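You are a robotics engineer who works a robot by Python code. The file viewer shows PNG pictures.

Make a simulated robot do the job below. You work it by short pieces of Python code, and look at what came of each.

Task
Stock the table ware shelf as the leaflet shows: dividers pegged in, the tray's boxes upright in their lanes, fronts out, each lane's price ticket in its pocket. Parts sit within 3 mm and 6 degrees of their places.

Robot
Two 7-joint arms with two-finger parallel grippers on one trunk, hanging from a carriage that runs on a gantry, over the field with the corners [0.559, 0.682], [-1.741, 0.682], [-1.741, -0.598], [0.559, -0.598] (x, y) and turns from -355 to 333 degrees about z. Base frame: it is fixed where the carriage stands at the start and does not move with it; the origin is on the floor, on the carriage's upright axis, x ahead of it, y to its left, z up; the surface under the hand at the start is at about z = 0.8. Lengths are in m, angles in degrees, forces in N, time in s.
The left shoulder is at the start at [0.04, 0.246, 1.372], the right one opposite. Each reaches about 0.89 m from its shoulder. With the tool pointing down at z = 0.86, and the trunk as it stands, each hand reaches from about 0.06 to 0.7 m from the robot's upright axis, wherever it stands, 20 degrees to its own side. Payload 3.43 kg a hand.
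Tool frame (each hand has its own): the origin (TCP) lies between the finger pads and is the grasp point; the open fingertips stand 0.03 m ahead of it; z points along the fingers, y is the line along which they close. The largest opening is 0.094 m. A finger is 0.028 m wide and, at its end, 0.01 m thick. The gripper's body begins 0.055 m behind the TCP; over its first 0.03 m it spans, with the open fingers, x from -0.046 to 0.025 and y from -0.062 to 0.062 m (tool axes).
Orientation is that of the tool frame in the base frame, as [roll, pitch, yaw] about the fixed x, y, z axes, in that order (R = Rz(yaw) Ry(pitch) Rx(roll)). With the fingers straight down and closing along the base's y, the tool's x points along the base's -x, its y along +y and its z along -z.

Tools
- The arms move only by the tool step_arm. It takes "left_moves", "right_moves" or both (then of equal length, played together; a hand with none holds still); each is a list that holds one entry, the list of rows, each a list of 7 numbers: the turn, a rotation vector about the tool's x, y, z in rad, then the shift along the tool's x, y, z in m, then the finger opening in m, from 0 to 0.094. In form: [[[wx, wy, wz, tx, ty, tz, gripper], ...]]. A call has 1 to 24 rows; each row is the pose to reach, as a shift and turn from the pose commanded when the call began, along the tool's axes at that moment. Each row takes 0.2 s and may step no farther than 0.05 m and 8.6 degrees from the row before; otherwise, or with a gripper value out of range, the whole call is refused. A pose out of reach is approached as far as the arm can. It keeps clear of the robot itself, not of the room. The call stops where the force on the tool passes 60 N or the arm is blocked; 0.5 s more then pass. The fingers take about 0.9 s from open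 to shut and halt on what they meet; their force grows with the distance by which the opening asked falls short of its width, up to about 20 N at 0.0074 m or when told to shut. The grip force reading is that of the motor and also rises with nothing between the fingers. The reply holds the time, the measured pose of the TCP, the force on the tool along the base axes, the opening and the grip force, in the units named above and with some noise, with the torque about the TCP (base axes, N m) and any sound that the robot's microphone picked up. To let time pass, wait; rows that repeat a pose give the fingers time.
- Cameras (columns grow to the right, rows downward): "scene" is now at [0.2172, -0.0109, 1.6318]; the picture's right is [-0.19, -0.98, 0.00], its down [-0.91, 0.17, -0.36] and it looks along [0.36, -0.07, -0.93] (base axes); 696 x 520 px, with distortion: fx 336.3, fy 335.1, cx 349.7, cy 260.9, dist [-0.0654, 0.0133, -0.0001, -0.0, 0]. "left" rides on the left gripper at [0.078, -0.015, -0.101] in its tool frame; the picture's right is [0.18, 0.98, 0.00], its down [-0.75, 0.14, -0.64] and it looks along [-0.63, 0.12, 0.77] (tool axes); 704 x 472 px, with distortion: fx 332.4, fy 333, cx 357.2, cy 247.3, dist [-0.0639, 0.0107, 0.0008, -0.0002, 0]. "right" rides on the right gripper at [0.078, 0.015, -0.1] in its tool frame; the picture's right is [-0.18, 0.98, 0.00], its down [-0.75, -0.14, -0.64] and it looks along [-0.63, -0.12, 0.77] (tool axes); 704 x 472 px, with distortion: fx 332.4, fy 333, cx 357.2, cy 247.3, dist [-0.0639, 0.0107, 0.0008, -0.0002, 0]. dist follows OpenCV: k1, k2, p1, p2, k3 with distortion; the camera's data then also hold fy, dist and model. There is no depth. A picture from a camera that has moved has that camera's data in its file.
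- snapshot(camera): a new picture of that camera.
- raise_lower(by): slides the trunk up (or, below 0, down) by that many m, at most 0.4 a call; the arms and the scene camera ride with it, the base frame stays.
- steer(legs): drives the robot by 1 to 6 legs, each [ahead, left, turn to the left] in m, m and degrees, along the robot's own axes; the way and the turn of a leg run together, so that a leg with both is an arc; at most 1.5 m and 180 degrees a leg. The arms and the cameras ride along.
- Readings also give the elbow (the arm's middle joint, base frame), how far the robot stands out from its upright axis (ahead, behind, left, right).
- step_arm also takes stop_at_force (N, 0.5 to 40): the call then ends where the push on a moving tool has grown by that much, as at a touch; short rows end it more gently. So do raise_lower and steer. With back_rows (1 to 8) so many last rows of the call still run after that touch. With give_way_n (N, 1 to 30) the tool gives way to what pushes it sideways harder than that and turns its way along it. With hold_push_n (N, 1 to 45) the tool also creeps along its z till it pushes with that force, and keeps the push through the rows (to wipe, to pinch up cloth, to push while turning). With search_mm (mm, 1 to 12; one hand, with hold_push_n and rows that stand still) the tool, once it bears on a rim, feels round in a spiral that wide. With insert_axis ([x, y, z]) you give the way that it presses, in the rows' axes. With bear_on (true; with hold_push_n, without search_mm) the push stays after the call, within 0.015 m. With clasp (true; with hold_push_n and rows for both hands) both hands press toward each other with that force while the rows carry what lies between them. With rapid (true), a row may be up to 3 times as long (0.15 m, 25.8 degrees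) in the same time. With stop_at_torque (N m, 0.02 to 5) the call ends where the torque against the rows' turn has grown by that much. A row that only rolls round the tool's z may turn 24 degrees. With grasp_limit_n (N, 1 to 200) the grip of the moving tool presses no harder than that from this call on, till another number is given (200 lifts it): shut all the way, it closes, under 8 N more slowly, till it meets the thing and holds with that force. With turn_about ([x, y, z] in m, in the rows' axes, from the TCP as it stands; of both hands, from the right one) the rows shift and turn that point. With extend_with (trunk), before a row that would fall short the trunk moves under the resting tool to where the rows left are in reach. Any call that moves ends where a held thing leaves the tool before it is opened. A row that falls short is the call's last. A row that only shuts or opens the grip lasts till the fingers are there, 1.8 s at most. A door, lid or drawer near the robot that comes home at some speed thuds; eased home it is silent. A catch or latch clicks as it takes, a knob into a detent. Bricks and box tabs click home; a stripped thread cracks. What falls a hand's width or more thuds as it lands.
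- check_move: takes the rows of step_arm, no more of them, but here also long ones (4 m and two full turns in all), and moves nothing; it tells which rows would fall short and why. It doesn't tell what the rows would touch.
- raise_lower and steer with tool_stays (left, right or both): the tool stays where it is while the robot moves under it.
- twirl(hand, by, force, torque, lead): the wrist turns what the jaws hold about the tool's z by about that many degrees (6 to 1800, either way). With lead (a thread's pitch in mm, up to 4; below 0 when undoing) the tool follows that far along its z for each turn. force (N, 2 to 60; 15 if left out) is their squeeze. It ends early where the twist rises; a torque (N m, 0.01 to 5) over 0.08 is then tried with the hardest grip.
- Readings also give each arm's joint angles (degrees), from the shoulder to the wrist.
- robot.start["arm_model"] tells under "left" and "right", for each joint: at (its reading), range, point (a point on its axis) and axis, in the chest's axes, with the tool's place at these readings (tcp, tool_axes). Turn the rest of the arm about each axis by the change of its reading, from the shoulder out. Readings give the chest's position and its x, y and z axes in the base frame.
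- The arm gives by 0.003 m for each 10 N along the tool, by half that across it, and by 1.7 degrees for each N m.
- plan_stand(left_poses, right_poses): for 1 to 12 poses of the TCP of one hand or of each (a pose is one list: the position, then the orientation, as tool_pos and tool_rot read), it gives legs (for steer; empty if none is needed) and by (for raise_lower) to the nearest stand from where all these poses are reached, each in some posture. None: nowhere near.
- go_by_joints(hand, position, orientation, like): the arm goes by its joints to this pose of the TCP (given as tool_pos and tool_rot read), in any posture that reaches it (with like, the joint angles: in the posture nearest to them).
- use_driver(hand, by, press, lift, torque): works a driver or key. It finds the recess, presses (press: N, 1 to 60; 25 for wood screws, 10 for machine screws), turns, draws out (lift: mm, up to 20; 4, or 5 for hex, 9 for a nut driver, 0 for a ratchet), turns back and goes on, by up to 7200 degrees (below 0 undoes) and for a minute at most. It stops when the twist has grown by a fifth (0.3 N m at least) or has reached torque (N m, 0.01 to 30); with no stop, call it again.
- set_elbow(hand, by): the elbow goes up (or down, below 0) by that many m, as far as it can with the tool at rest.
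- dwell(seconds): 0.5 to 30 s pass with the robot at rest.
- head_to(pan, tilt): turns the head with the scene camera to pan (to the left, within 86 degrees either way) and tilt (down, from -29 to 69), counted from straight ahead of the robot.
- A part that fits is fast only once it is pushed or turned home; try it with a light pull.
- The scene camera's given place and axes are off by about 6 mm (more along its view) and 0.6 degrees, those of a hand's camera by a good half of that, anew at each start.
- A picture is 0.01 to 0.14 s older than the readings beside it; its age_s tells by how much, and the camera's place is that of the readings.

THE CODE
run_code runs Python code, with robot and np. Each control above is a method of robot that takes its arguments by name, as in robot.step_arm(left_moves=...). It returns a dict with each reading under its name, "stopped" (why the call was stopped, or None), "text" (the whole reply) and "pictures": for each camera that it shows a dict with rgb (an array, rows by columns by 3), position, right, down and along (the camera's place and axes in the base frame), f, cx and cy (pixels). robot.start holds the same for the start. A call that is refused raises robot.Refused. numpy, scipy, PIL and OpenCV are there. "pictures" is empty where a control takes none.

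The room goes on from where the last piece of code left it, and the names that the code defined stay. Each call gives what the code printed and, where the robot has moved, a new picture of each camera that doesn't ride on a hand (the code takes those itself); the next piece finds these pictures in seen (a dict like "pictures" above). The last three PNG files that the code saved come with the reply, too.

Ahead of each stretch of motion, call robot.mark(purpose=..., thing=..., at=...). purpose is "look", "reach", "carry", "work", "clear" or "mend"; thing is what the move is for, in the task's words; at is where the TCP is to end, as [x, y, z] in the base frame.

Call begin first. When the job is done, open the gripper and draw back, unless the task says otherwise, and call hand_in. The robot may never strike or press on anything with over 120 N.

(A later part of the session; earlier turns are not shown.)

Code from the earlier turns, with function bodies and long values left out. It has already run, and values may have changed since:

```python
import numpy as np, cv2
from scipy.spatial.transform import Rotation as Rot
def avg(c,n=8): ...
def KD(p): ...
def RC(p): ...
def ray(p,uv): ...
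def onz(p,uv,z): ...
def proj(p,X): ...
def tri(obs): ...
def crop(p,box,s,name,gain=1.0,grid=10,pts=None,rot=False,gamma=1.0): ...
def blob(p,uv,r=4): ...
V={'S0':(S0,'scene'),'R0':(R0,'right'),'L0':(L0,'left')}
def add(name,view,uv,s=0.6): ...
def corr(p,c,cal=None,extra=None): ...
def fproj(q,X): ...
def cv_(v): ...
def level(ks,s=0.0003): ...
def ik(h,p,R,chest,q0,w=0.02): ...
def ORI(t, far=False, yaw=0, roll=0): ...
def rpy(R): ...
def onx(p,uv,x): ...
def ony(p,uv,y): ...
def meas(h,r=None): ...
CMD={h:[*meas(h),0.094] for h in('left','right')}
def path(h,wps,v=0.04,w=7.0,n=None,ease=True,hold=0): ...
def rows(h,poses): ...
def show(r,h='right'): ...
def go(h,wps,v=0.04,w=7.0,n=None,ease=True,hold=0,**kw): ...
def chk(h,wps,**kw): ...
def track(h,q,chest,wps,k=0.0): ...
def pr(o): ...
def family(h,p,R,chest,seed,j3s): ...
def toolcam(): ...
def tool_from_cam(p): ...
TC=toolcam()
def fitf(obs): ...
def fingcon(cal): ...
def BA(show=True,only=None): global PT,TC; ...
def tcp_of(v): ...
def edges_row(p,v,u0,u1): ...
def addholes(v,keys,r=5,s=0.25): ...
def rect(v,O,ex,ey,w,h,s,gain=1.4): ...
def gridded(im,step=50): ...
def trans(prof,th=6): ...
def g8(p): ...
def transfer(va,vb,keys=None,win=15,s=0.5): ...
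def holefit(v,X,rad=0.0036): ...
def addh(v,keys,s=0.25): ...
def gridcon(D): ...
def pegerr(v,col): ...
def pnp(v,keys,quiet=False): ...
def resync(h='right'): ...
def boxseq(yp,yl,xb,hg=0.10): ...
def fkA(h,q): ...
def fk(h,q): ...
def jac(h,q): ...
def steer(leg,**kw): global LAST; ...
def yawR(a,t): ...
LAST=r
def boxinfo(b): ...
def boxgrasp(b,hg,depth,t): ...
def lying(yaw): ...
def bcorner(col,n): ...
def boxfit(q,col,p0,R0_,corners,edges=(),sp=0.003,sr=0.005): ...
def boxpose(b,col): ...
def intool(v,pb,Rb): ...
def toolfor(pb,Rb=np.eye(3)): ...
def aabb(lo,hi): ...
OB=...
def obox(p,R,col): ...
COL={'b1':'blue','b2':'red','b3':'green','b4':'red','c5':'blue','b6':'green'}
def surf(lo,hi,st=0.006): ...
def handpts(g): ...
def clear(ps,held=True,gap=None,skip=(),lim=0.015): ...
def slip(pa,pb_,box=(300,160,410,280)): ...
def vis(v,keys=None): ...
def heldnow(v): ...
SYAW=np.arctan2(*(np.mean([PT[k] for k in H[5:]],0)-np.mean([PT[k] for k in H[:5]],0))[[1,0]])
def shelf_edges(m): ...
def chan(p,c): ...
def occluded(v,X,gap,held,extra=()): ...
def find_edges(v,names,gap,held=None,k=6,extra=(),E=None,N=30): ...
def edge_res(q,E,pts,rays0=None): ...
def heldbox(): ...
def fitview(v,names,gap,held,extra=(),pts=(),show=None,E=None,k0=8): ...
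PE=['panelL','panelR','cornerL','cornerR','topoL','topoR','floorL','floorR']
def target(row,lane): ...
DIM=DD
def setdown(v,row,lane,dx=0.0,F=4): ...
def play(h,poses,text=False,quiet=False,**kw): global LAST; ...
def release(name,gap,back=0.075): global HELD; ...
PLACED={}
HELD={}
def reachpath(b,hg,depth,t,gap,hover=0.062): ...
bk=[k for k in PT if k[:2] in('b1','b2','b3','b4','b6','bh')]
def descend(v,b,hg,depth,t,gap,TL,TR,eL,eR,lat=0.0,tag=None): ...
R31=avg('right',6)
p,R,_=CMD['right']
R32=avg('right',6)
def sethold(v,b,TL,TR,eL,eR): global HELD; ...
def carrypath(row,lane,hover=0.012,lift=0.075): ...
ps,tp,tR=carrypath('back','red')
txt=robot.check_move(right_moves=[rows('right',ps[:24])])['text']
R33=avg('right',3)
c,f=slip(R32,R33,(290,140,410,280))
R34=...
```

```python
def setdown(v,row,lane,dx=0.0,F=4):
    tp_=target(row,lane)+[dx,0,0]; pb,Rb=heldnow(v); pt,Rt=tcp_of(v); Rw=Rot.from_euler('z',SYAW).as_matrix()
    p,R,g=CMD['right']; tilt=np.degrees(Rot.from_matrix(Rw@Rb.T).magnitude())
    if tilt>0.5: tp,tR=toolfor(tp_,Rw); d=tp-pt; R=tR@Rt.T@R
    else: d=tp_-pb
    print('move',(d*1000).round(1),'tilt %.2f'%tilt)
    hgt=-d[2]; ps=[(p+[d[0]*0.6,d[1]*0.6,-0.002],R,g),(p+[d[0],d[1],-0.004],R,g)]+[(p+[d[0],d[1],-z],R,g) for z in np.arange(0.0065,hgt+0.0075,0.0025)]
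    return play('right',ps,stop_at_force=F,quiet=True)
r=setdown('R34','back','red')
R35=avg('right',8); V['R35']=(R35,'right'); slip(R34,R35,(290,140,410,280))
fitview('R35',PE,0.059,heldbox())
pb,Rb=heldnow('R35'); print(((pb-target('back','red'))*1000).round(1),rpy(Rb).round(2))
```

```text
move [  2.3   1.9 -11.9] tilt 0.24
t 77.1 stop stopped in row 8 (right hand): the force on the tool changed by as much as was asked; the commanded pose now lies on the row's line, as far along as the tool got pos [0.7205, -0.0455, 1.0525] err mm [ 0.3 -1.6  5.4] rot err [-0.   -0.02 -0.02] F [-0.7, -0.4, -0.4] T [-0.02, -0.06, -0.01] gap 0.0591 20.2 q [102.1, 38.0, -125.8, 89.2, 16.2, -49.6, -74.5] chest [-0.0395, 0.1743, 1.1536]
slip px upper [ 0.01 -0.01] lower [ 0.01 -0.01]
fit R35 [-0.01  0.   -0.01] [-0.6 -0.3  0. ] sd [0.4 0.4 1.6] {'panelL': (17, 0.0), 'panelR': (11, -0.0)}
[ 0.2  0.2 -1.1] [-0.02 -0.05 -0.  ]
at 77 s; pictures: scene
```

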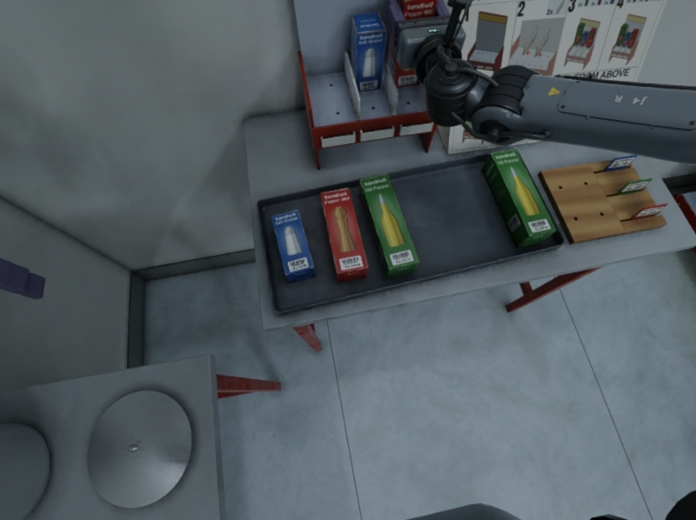

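```python
resync()
PLACED['red_back']=heldnow('R35'); OB['red_back']=obox(*PLACED['red_back'],'red'); HELD={}
release('red box (pepper mill), back row',0.066)
R36=avg('right',8); V['R36']=(R36,'right')
fitview('R36',PE,0.066,None)
def outline(v,items,name,box=(0,0,704,330),s=2.2):
    crop(V[v][0],box,s,name,1.5,grid=0 if s<3 else 10,pts=fproj(cv_(v),np.array([target(r_,c)+bcorner(c,n) for r_,c in items for n in('fTL','fTR','bTL','bTR','fBL','fBR')])))
outline('R36',[('back','red'),('back','blue')],'a.png',(130,40,450,310),5)
resync(); ps,g,Rg=reachpath('b6',0.14,0.019,0,0.069); print(len(ps),g)
clear(ps+[(g,Rg,0.069)],held=False)
print(robot.check_move(right_moves=[rows('right',ps+[(g,Rg,0.069)])])['text'])
```

```text
t 79.2 stop None pos [0.6464, -0.0441, 1.0621] err mm [0.9 1.4 1.6] rot err [-0.   -0.02  0.08] F [0.2, -0.4, 0.5] T [0.0, -0.01, 0.0] gap 0.0668 0.1 q [102.3, 47.5, -124.1, 106.7, 24.6, -56.8, -88.0] chest [-0.0386, 0.1735, 1.1518]
fit R36 [ 0.03  0.05 -0.04] [-0.6 -1.2 -0. ] sd [0.4 0.5 1.6] {'panelL': (37, 0.0), 'panelR': (16, -0.0)}
15 [ 0.51048938 -0.22199021  0.84054152]
clearances: {'fing-b6': (np.float64(4.5), 16), 'fing-table': (np.float64(6.5), 16)}
every row is in reach
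at 79 s; pictures: scene, a.png
```

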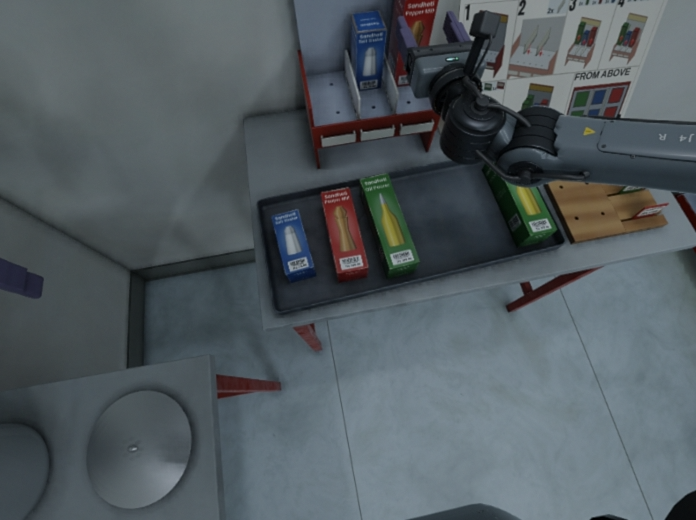

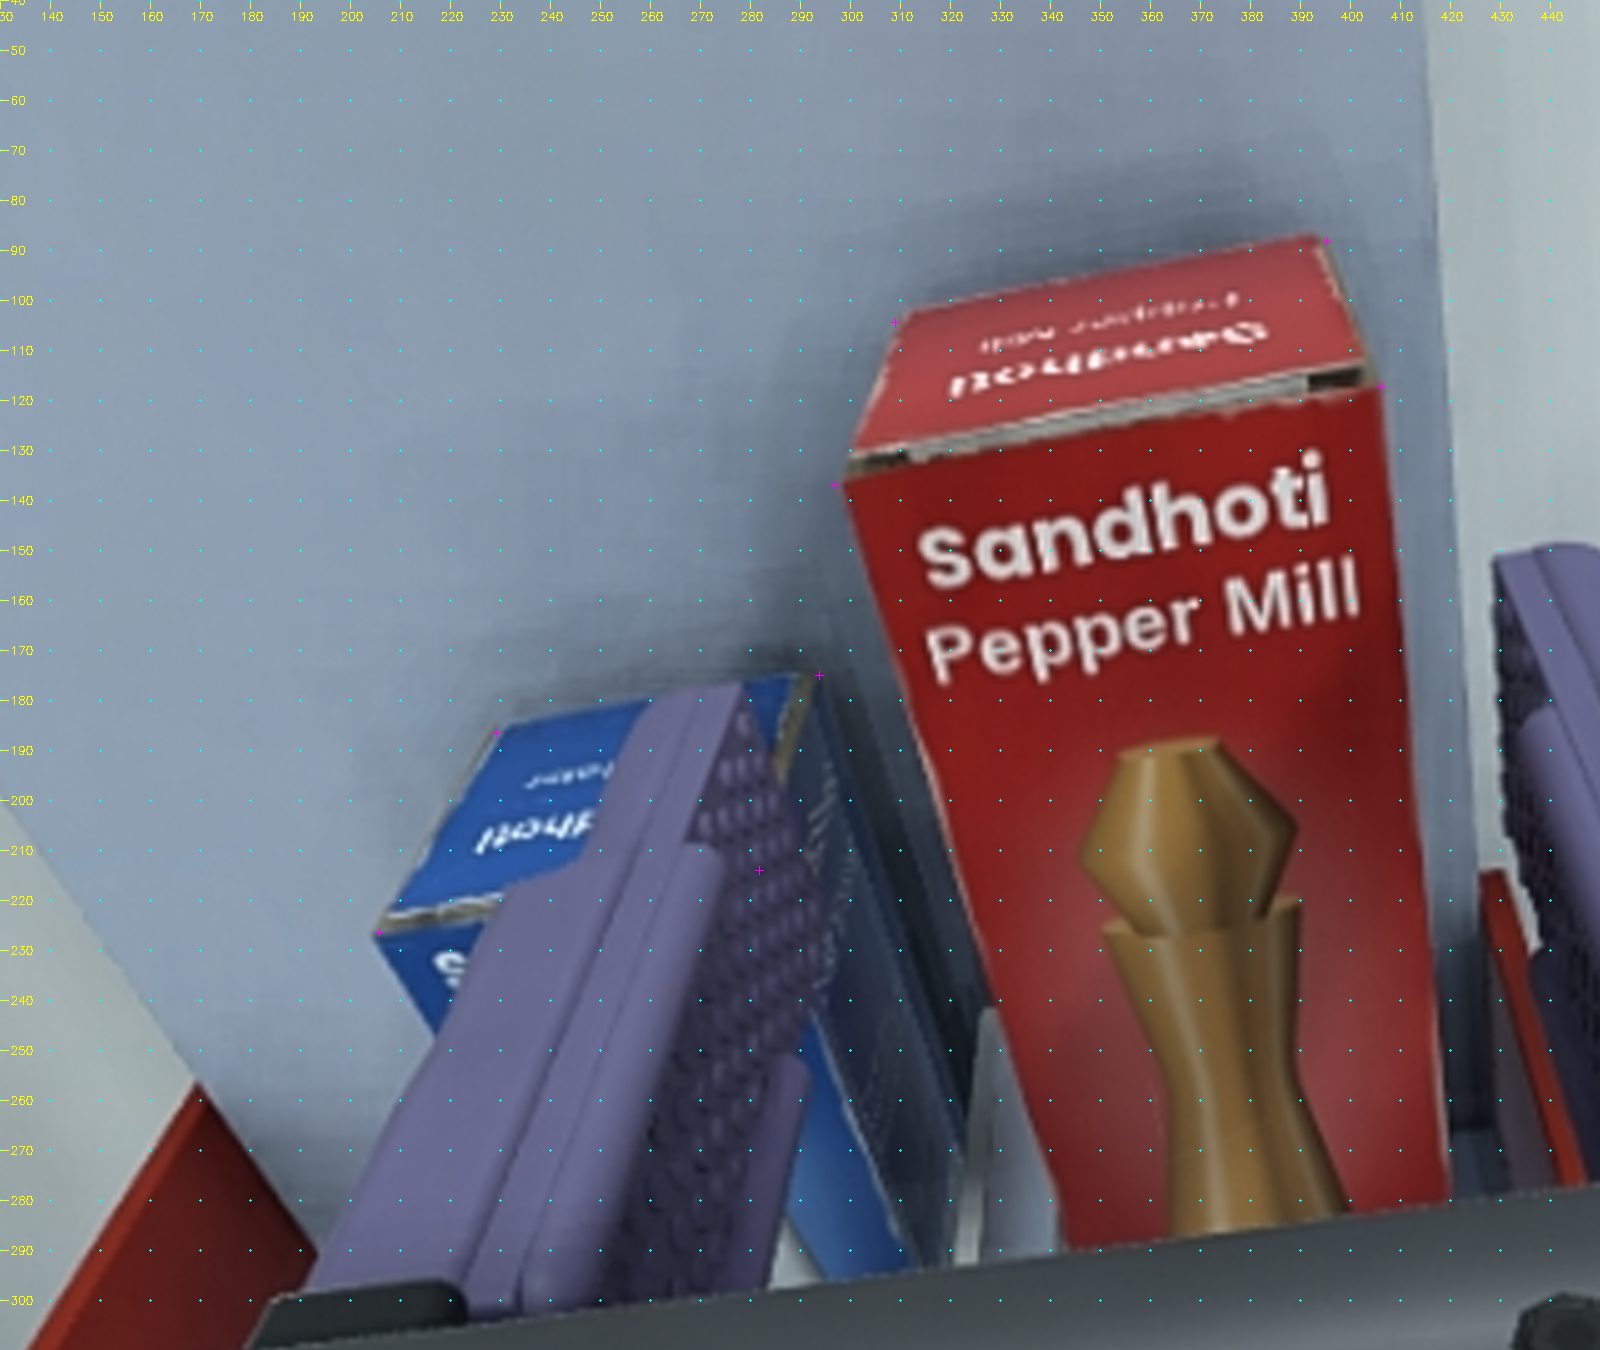

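```python
print('tray rim',onz(cv_('S22'),[(562,240),(560,237),(257.5,204),(276,311)],0.818).round(3))
robot.mark(purpose='reach',thing='green box (oil pourer), back row',at=g.tolist())
play('right',ps)
R37=avg('right',6); V['R37']=(R37,'right'); print(tcp_of('R37')[0])
crop(R37,(200,30,600,310),4,'a.png',1.5,grid=10,pts=vis('R37',bk))
```

```text
tray rim [[ 0.364 -0.29   0.818]
 [ 0.371 -0.289  0.818]
 [ 0.556  0.283  0.818]
 [ 0.332  0.271  0.818]]
t 82.5 stop None pos [0.5072, -0.2244, 0.9] err mm [ 0.7 -2.4 -2.5] rot err [ 0.2  -0.09  0.15] F [0.4, 1.2, 1.1] T [-0.01, -0.01, 0.01] gap 0.0697 0.1 q [109.9, 48.7, -120.6, 81.4, -76.5, 15.3, -60.9] chest [-0.0392, 0.174, 1.1531]
[ 0.50529767 -0.22386725  0.90205653]
at 83 s; pictures: scene, a.png
```

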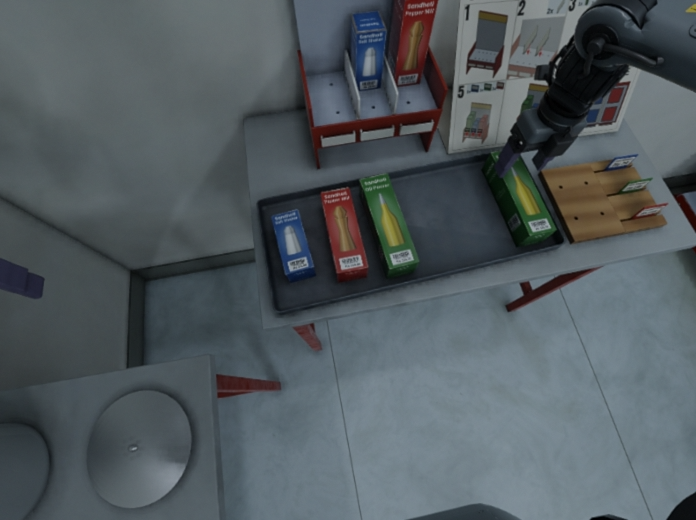

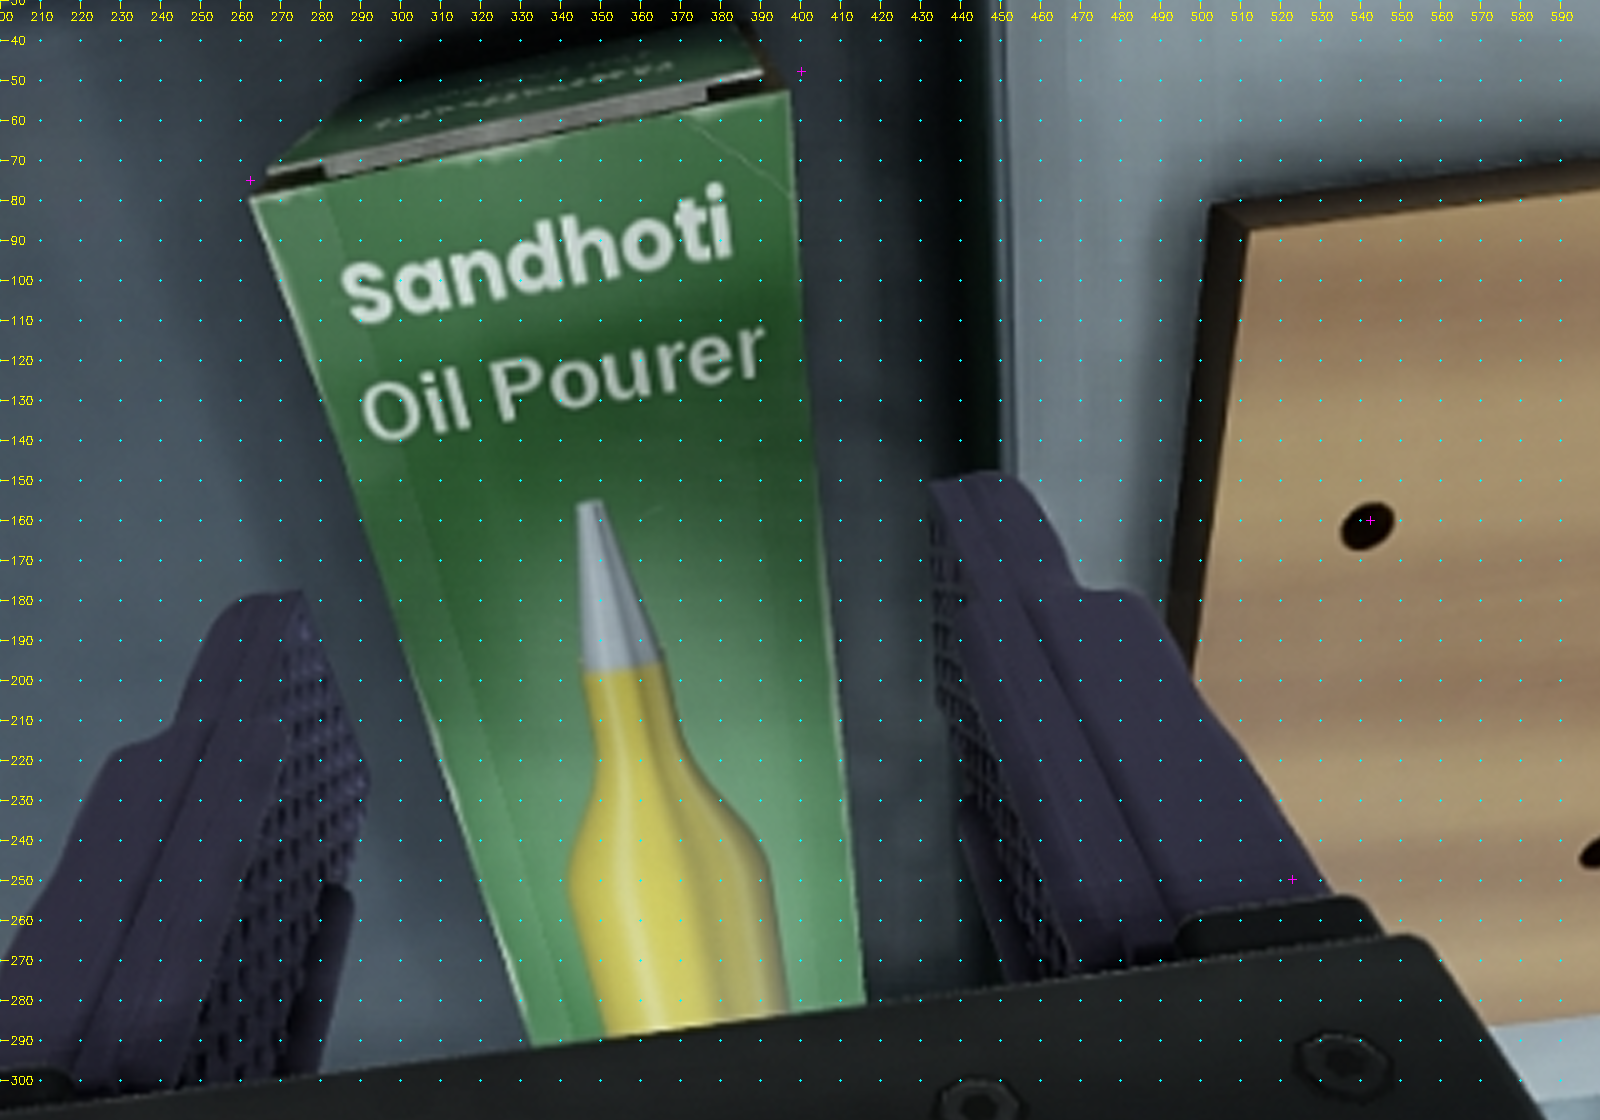

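```python
print('rim',onz(cv_('R37'),[(433,110),(450,110)],0.815).round(3))
ps=descend('R37','b6',0.14,0.018,0,0.068,(262,79.5),(397.5,52.5),(333,291),(416.5,281))
play('right',ps)
R38=avg('right',6); V['R38']=(R38,'right'); print(tcp_of('R38')[0])
crop(R38,(200,40,480,310),5,'a.png',1.8)
if np.linalg.norm(LAST['right_force'])<3:
    p,R,_=CMD['right']; play('right',[(p,R,0.035)])
    R39=avg('right',6); V['R39']=(R39,'right'); slip(R38,R39,(290,100,400,280))
```

```text
rim [[ 0.519 -0.27   0.815]
 [ 0.518 -0.279  0.815]]
boxfit [ 0.   -0.16  0.  ] [-1.3  0.9  0.2] res [ 0.7 -0.2 -0.6  0.  -1.2  1.1]
yaw 1.75 move [  3.8   2.8 -60.3]
t 84.1 stop None pos [0.5104, -0.2217, 0.8402] err mm [ 0.1 -2.5 -2. ] rot err [ 0.06 -0.05  0.43] F [-0.4, 0.0, -0.5] T [-0.02, -0.02, 0.01] gap 0.0681 0.1 q [102.7, 46.9, -121.0, 78.7, -70.5, 12.4, -60.5] chest [-0.039, 0.174, 1.1531]
[ 0.50993561 -0.22064046  0.84030825]
t 85.1 stop None pos [0.5105, -0.2217, 0.8403] err mm [ 0.2 -2.5 -1.9] rot err [ 0.16 -0.05  0.43] F [0.2, 0.6, -0.3] T [0.07, 0.05, 0.01] gap 0.0594 20.1 q [102.7, 47.0, -121.0, 78.7, -70.5, 12.4, -60.5] chest [-0.0389, 0.1741, 1.1531]
slip px upper [-0.84  0.65] lower [-0.49  0.45]
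at 85 s; pictures: scene, a.png
```

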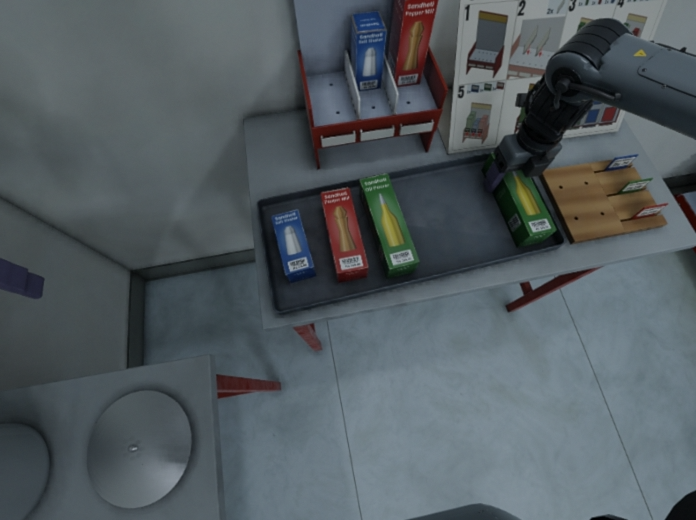

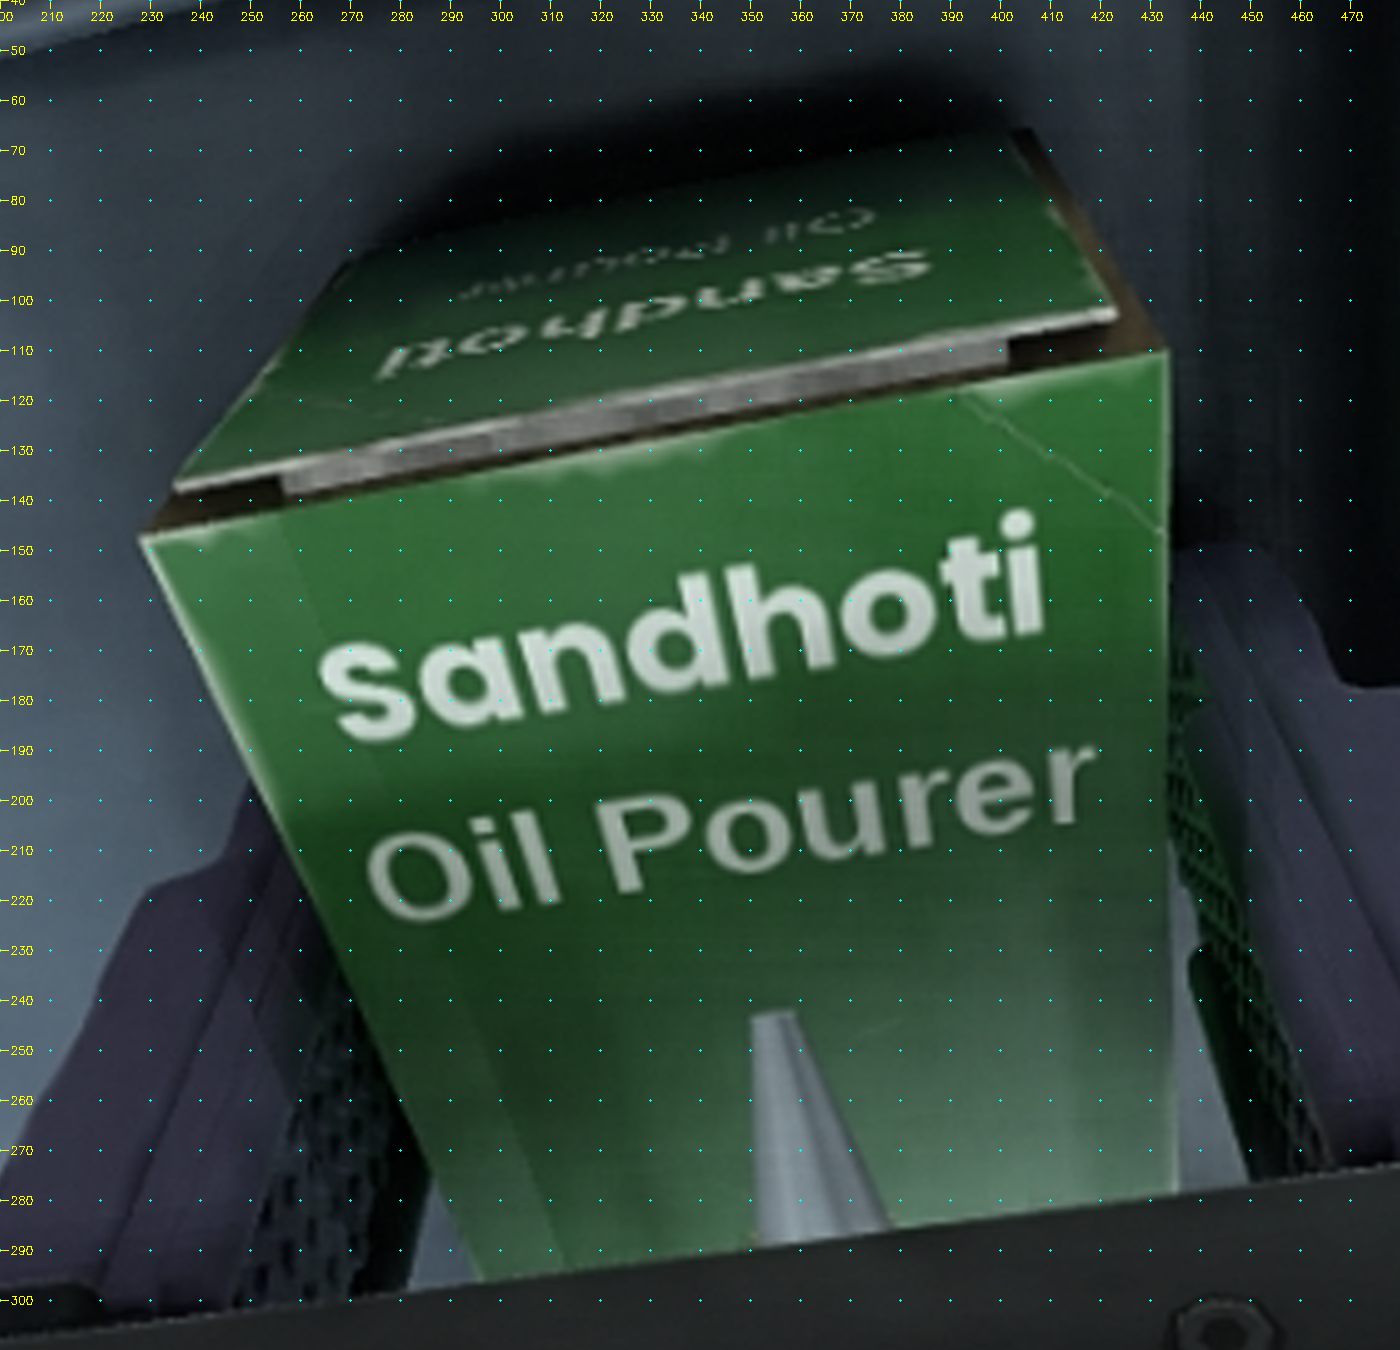

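```python
DIM['green']=(0.0555,0.0558,0.1885)
sethold('R38','b6',(227.5,147.5),(433.8,109.5),(296,296),(435.7,278.5))
resync(); ps,tp,tR=carrypath('back','green'); print(len(ps),tp)
clear(ps,gap=0.0594)
def chkps(ps):
    q=ps if len(ps)<=24 else [ps[int(round(i))] for i in np.linspace(0,len(ps)-1,24)]
    t=robot.check_move(right_moves=[rows('right',q)])['text']; print(t); return t.startswith('every row')
chkps(ps)
```

```text
boxfit [ 0.01  0.09 -0.01] [-1.  -1.3  0.4] res [ 1.2 -0.8 -1.3  0.3 -2.   2. ]
held [-0.1404  0.      0.0094] pitch -0.14
23 [0.72063568 0.10479773 1.05970946]
clearances: {'held-table': (np.float64(8.0), 1), 'held-back': (np.float64(9.1), 23), 'held-d1': (np.float64(10.9), 22), 'held-header': (np.float64(12.0), 22), 'held-floor': (np.float64(12.0), 23), 'held-sideL': (np.float64(13.3), 21), 'fing-table': (np.float64(14.7), 1)}
every row is in reach
at 85 s; pictures: scene
```

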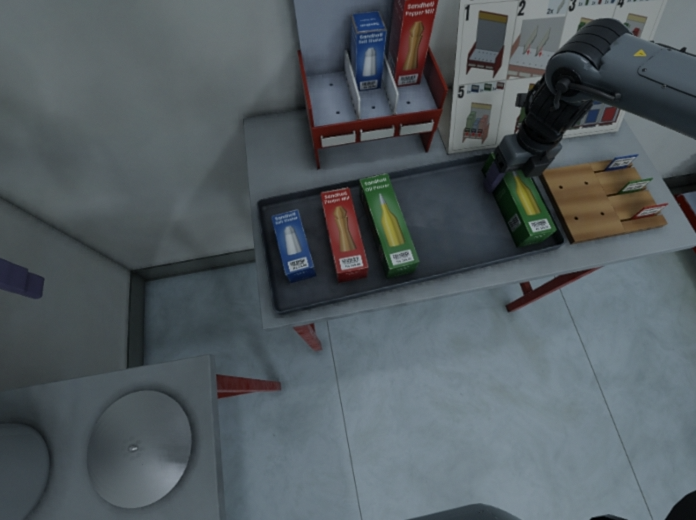

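```python
robot.mark(purpose='carry',thing='green box (oil pourer), back row',at=tp.tolist())
GB=(290,100,400,280)
play('right',ps[:3])
R40=avg('right',3); c,f=slip(R39,R40,GB)
if np.abs(np.median(f,0)).max()<1.0:
    play('right',ps[3:])
    R41=avg('right',8); V['R41']=(R41,'right'); slip(R40,R41,GB)
    fitview('R41',PE,0.0594,heldbox(),show='a.png')
    pb,Rb=heldnow('R41'); print(((pb-target('back','green'))*1000).round(1),rpy(Rb).round(2))
else: crop(R40,(200,40,480,310),5,'a.png',1.9)
```

```text
t 86.2 stop None pos [0.5107, -0.2215, 0.9221] err mm [3.3 0.  2.5] rot err [-0.03 -0.21  0.53] F [0.0, 0.4, -2.5] T [0.03, -0.1, 0.01] gap 0.0594 20.2 q [113.9, 46.6, -123.9, 81.0, -76.7, 18.2, -60.4] chest [-0.0389, 0.1742, 1.1535]
slip px upper [ 0.   -0.01] lower [ 0.01 -0.01]
t 90.8 stop None pos [0.7193, 0.1058, 1.0721] err mm [0.7 1.  0.4] rot err [ 0.3  -0.11  0.28] F [-0.2, -0.5, -2.7] T [0.04, 0.0, 0.02] gap 0.0594 20.2 q [113.1, 10.7, -133.8, 82.8, -17.5, -57.7, -31.1] chest [-0.0392, 0.1742, 1.1532]
slip px upper [0.11 0.16] lower [0.05 0.1 ]
fit R41 [-0. -0. -0.] [-0.1  0.3  0. ] sd [1.4 0.6 1.5] {'panelL': (6, 0.0)}
[-1.5  3.4 12.7] [ 0.38 -0.15  0.31]
at 91 s; pictures: scene, a.png
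```

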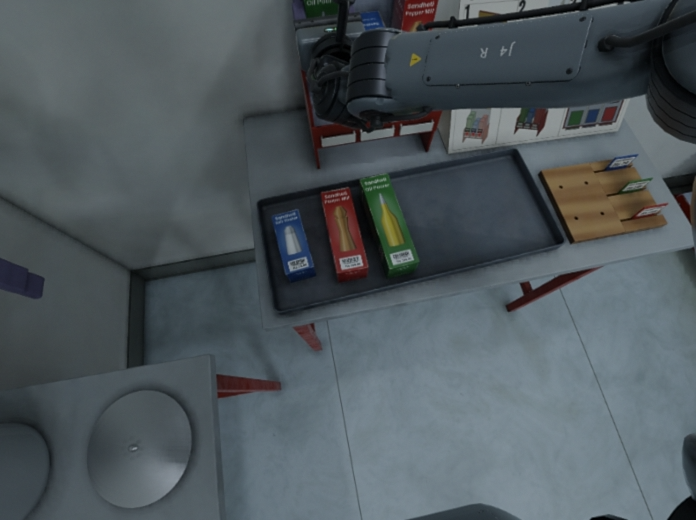

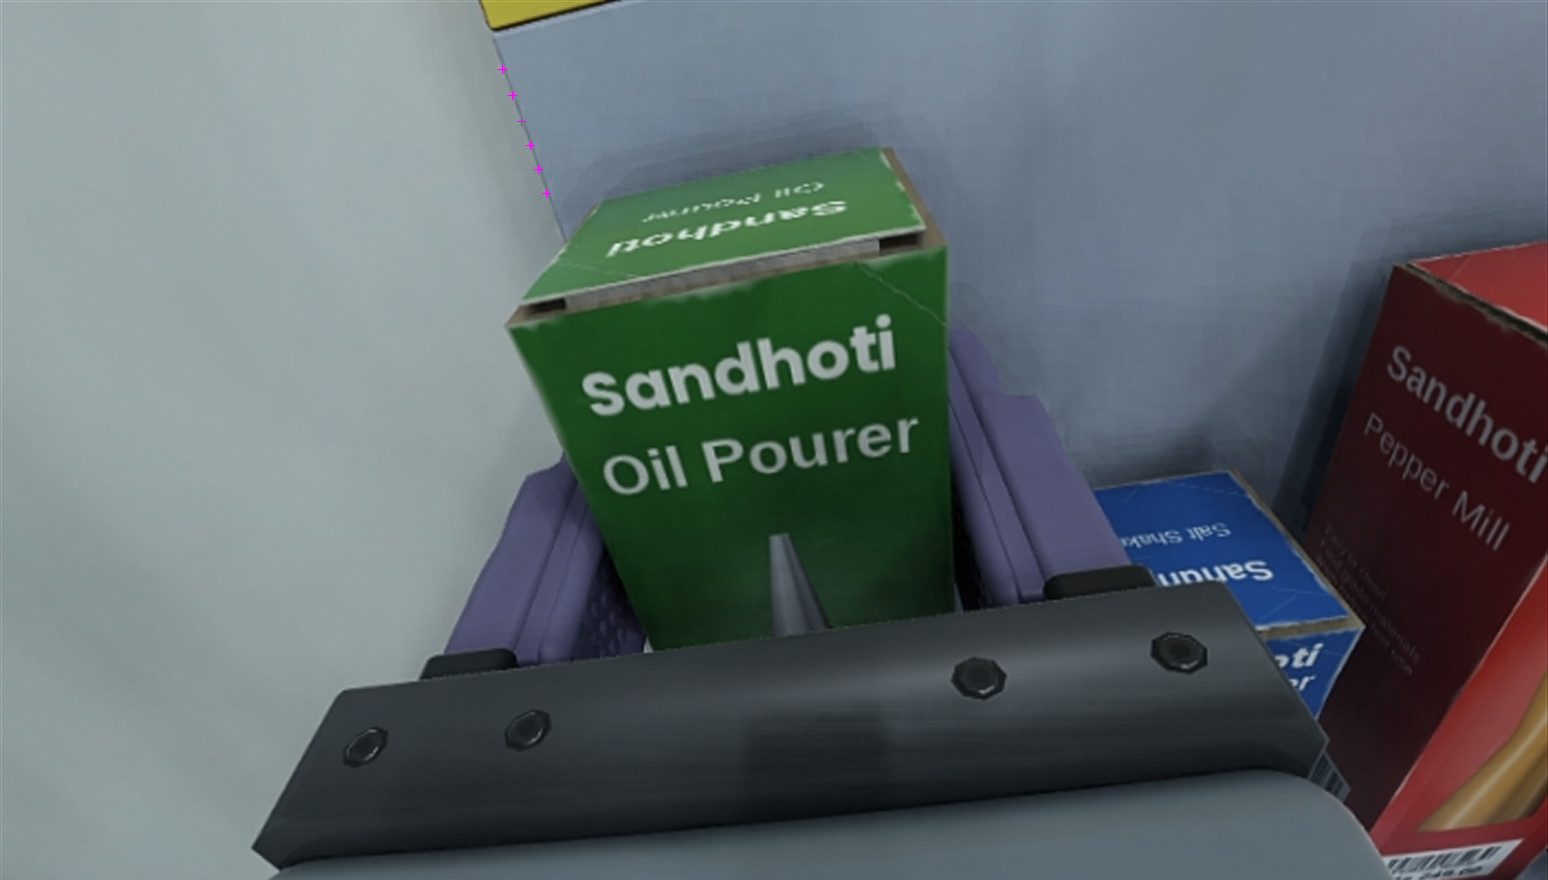

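```python
LM={'blue_fTR':np.array([0.7041,0.0047,1.0362]),'blue_fTL':np.array([0.7041,0.0551,1.0363]),'blue_bTR':np.array([0.7576,0.0044,1.0363]),'blue_bTL':np.array([0.7574,0.0553,1.0363])}
crop(R41,(530,100,704,310),6,'a.png',1.6,pts=fproj(cv_('R41'),np.array(list(LM.values()))))
```

```text
at 91 s; pictures: a.png
```

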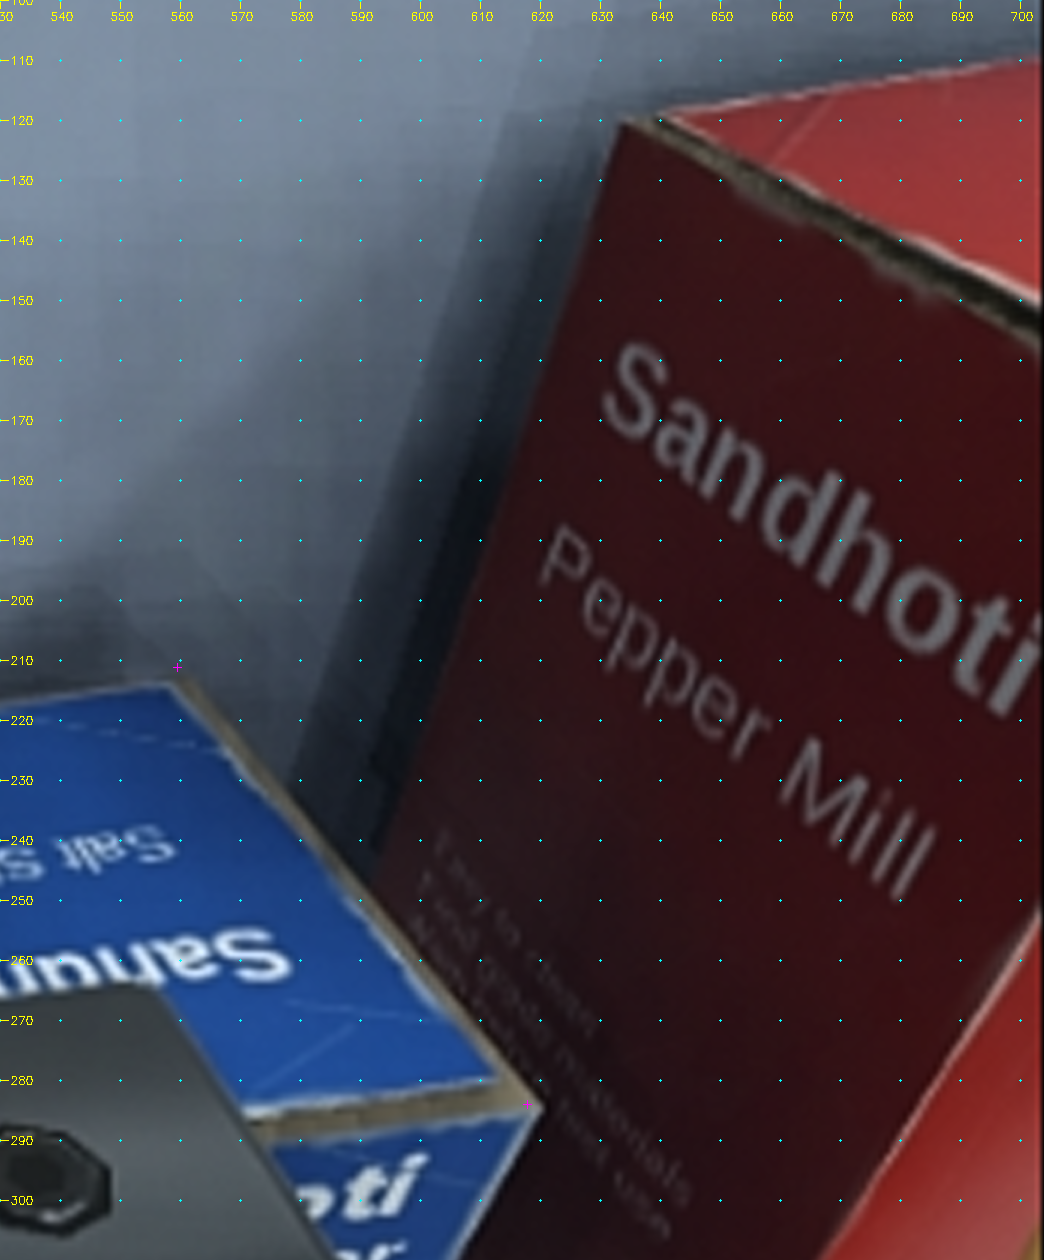

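```python
fitview('R41',PE,0.0594,heldbox(),pts=[(LM['blue_fTR'],(620.5,284.7),0.7),(LM['blue_bTR'],(561.7,213.3),2.0)])
print('blue bTR',tri([(cv_('R29'),(388.3,89)),(cv_('R36'),(293,174.3)),(cv_('R41'),(561.7,213.3))]))
print('red bTL',tri([(cv_('R36'),(310,104)),(cv_('R41'),(633.7,120.3))]), target('back','red')+bcorner('red','bTL'))
pb,Rb=heldnow('R41'); print(((pb-target('back','green'))*1000).round(1),rpy(Rb).round(2))
r=setdown('R41','back','green')
R42=avg('right',8); V['R42']=(R42,'right'); slip(R41,R42,GB)
crop(R42,(530,100,704,310),6,'a.png',1.6,pts=fproj(cv_('R42'),np.array(list(LM.values()))))
```

```text
fit R41 [ 0.01 -0.02  0.01] [ 0.8  0.7 -0.4] sd [0.4 0.4 0.6] {'panelL': (6, -0.0)}
blue bTR (array([0.75476083, 0.00524919, 1.03766268]), [array([-1.13, -0.24]), array([0.6 , 0.82]), array([ 0.8 , -0.81])])
red bTL (array([ 0.7567365 , -0.01885013,  1.08247822]), [array([0.01, 0.94]), array([ 0.4 , -1.33])]) [ 0.75715098 -0.01816541  1.08277483]
[-0.5  3.8 12.3] [ 0.39 -0.15  0.31]
move [  0.9  -2.8 -12.3] tilt 0.58
t 92.9 stop stopped in row 8 (right hand): the force on the tool changed by as much as was asked; the commanded pose now lies on the row's line, as far along as the tool got pos [0.7196, 0.1031, 1.06] err mm [0.1 1.1 7.3] rot err [ 0.12 -0.16  0.08] F [0.3, 0.3, -0.6] T [0.0, -0.09, -0.01] gap 0.0594 20.5 q [112.0, 10.5, -134.4, 82.7, -17.2, -58.7, -31.3] chest [-0.0389, 0.1741, 1.1532]
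slip px upper [-0.01 -0.02] lower [-0.   -0.01]
at 93 s; pictures: scene, a.png
```

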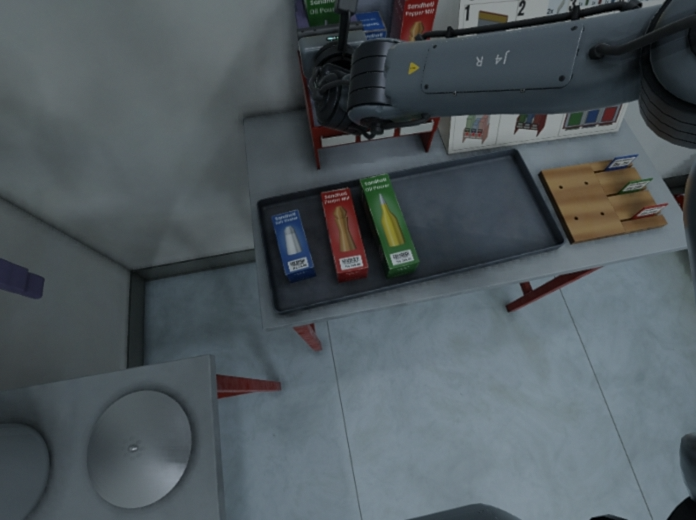

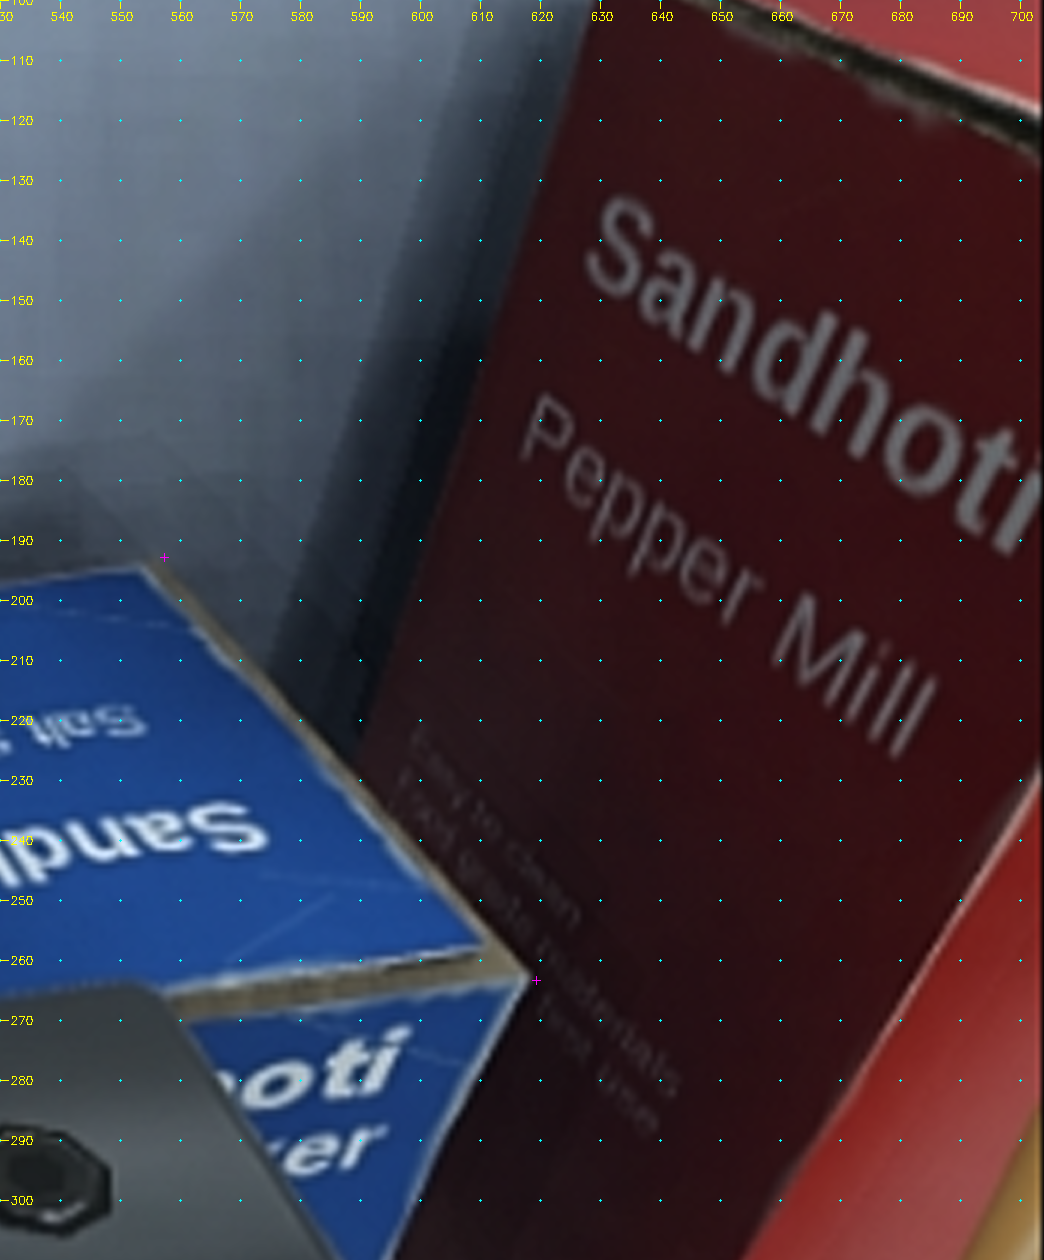

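```python
LM['blue_bTR']=np.array([0.7548,0.0050,1.0377])
fitview('R42',PE,0.0594,heldbox(),pts=[(LM['blue_fTR'],(618.7,262.3),0.7),(LM['blue_bTR'],(557,193.5),1.5)])
pb,Rb=heldnow('R42'); e=pb-target('back','green'); print((e*1000).round(1),rpy(Rb).round(2))
if np.linalg.norm(e[:2])<0.0013:
    resync(); PLACED['green_back']=heldnow('R42'); OB['green_back']=obox(*PLACED['green_back'],'green'); HELD={}
    release('green box (oil pourer), back row',0.067)
    R43=avg('right',8); V['R43']=(R43,'right')
    fitview('R43',PE,0.067,None)
    outline('R43',[('back','red'),('back','blue'),('back','green')],'a.png')
    resync(); ps,g,Rg=reachpath('b1',0.097,0.014,-7,0.064); print(len(ps),g)
    clear(ps+[(g,Rg,0.064)],held=False); chkps(ps+[(g,Rg,0.064)])
```

```text
fit R42 [0.   0.01 0.04] [ 0.3 -0.8 -0.8] sd [0.3 0.4 0.6] {'panelL': (8, -0.2)}
[-1.6 -1.  -0.3] [-0.18 -0.06 -0.15]
at 93 s; pictures: none, as the robot has not moved
```

```python
resync(); p,R,g=CMD['right']
play('right',[(p+[0.0012,0.0006,0.0001],R,g)])
R43=avg('right',8); V['R43']=(R43,'right')
def lk(va,vb,uv,win=15):
    a=np.array(uv,np.float32).reshape(-1,1,2); b,st,er=cv2.calcOpticalFlowPyrLK(g8(V[va][0]),g8(V[vb][0]),a,None,winSize=(win,win),maxLevel=2); return b.reshape(-1,2)
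u=lk('R42','R43',[(618.7,262.3),(557,193.5)]); print(u)
fitview('R43',PE,0.0594,heldbox(),pts=[(LM['blue_fTR'],u[0],0.7),(LM['blue_bTR'],u[1],1.5)])
pb,Rb=heldnow('R43'); e=pb-target('back','green'); print((e*1000).round(1),rpy(Rb).round(2))
if np.linalg.norm(e[:2])<0.0013:
    resync(); PLACED['green_back']=heldnow('R43'); OB['green_back']=obox(*PLACED['green_back'],'green'); HELD={}
    release('green box (oil pourer), back row',0.067)
    R44=avg('right',8); V['R44']=(R44,'right')
    fitview('R44',PE,0.067,None)
    outline('R44',[('back','red'),('back','blue'),('back','green')],'a.png')
    resync(); ps,g,Rg=reachpath('b1',0.097,0.014,-7,0.064); print(len(ps),g)
    clear(ps+[(g,Rg,0.064)],held=False); chkps(ps+[(g,Rg,0.064)])
```

```text
t 93.4 stop None pos [0.7198, 0.1049, 1.0591] err mm [-1.   1.2 -1. ] rot err [0.02 0.04 0.18] F [-1.3, -0.4, -0.2] T [-0.01, 0.03, 0.01] gap 0.0594 20.0 q [112.0, 10.4, -134.2, 82.3, -17.4, -58.4, -31.4] chest [-0.039, 0.174, 1.1533]
[[621.2078  264.12833]
 [558.988   194.59091]]
fit R43 [-0.    0.01  0.03] [-0.2 -0.6 -0.6] sd [0.3 0.4 0.6] {'panelL': (8, -0.2)}
[-1.  -0.4  0.1] [-0.27  0.05 -0.34]
t 95.7 stop None pos [0.6448, 0.1041, 1.0682] err mm [ 0.  -0.8  1.1] rot err [-0.01  0.15  0.28] F [-0.9, -0.3, 0.4] T [0.01, -0.04, 0.01] gap 0.0673 0.1 q [113.6, 18.1, -126.8, 99.9, -26.4, -69.6, -30.1] chest [-0.0389, 0.1742, 1.1532]
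fit R44 [-0.02  0.04 -0.04] [-1.9  0.  -2.1] sd [0.4 0.6 1.3] {'panelL': (9, 0.0), 'panelR': (6, -0.0), 'topoL': (4, -0.1)}
16 [0.48082203 0.22532299 0.84061681]
clearances: {'fing-b1': (np.float64(5.0), 17), 'fing-table': (np.float64(5.1), 17)}
every row is in reach
at 96 s; pictures: scene, a.png
```

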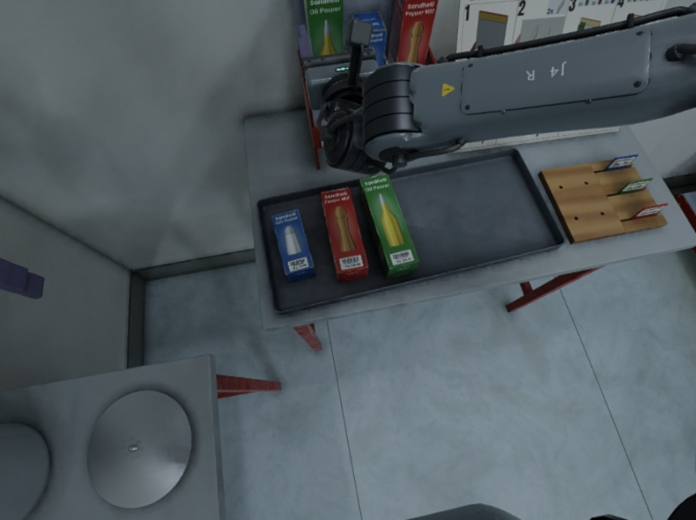

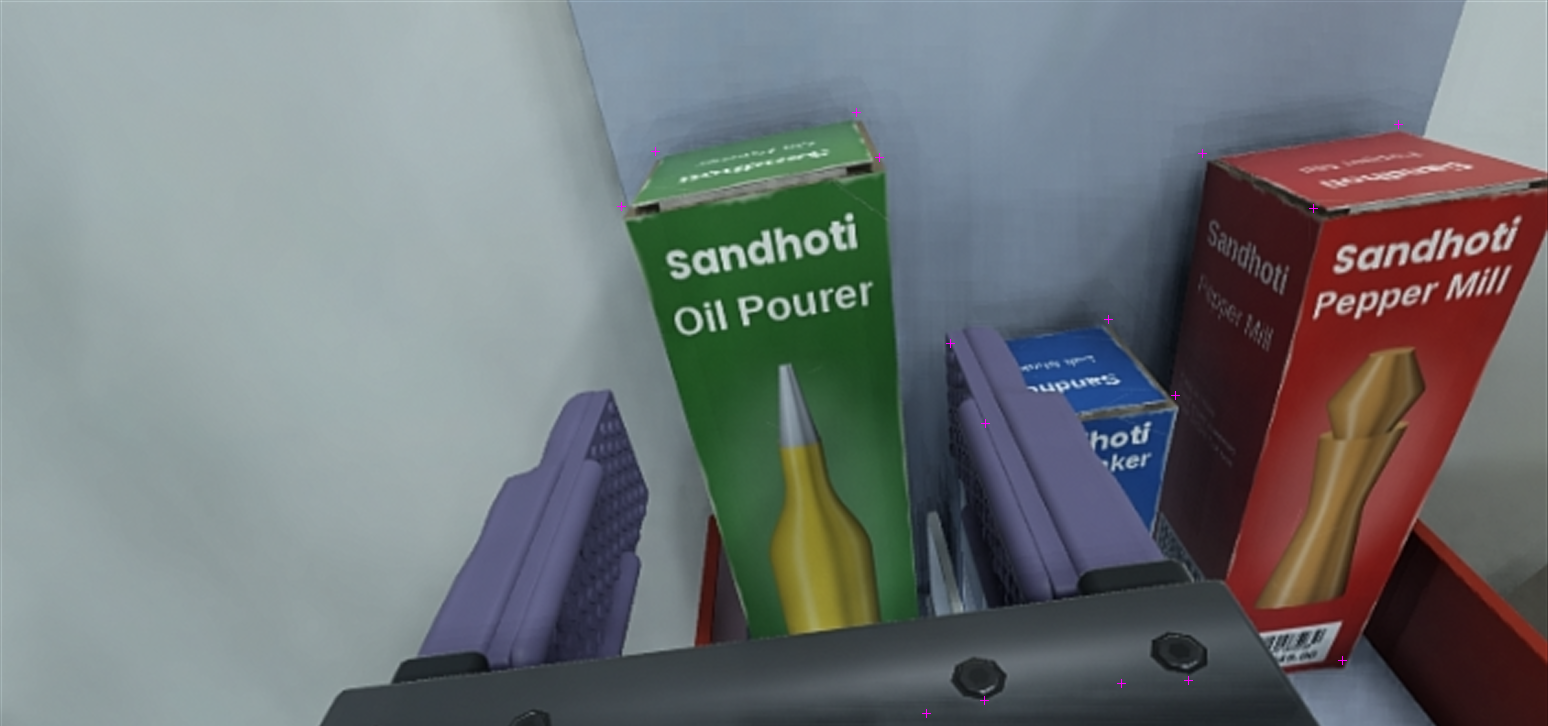

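```python
crop(R44,(270,40,420,300),5,'a.png',1.6); crop(R44,(480,40,704,320),5,'b.png',1.6)
```

```text
at 96 s; pictures: a.png, b.png
```

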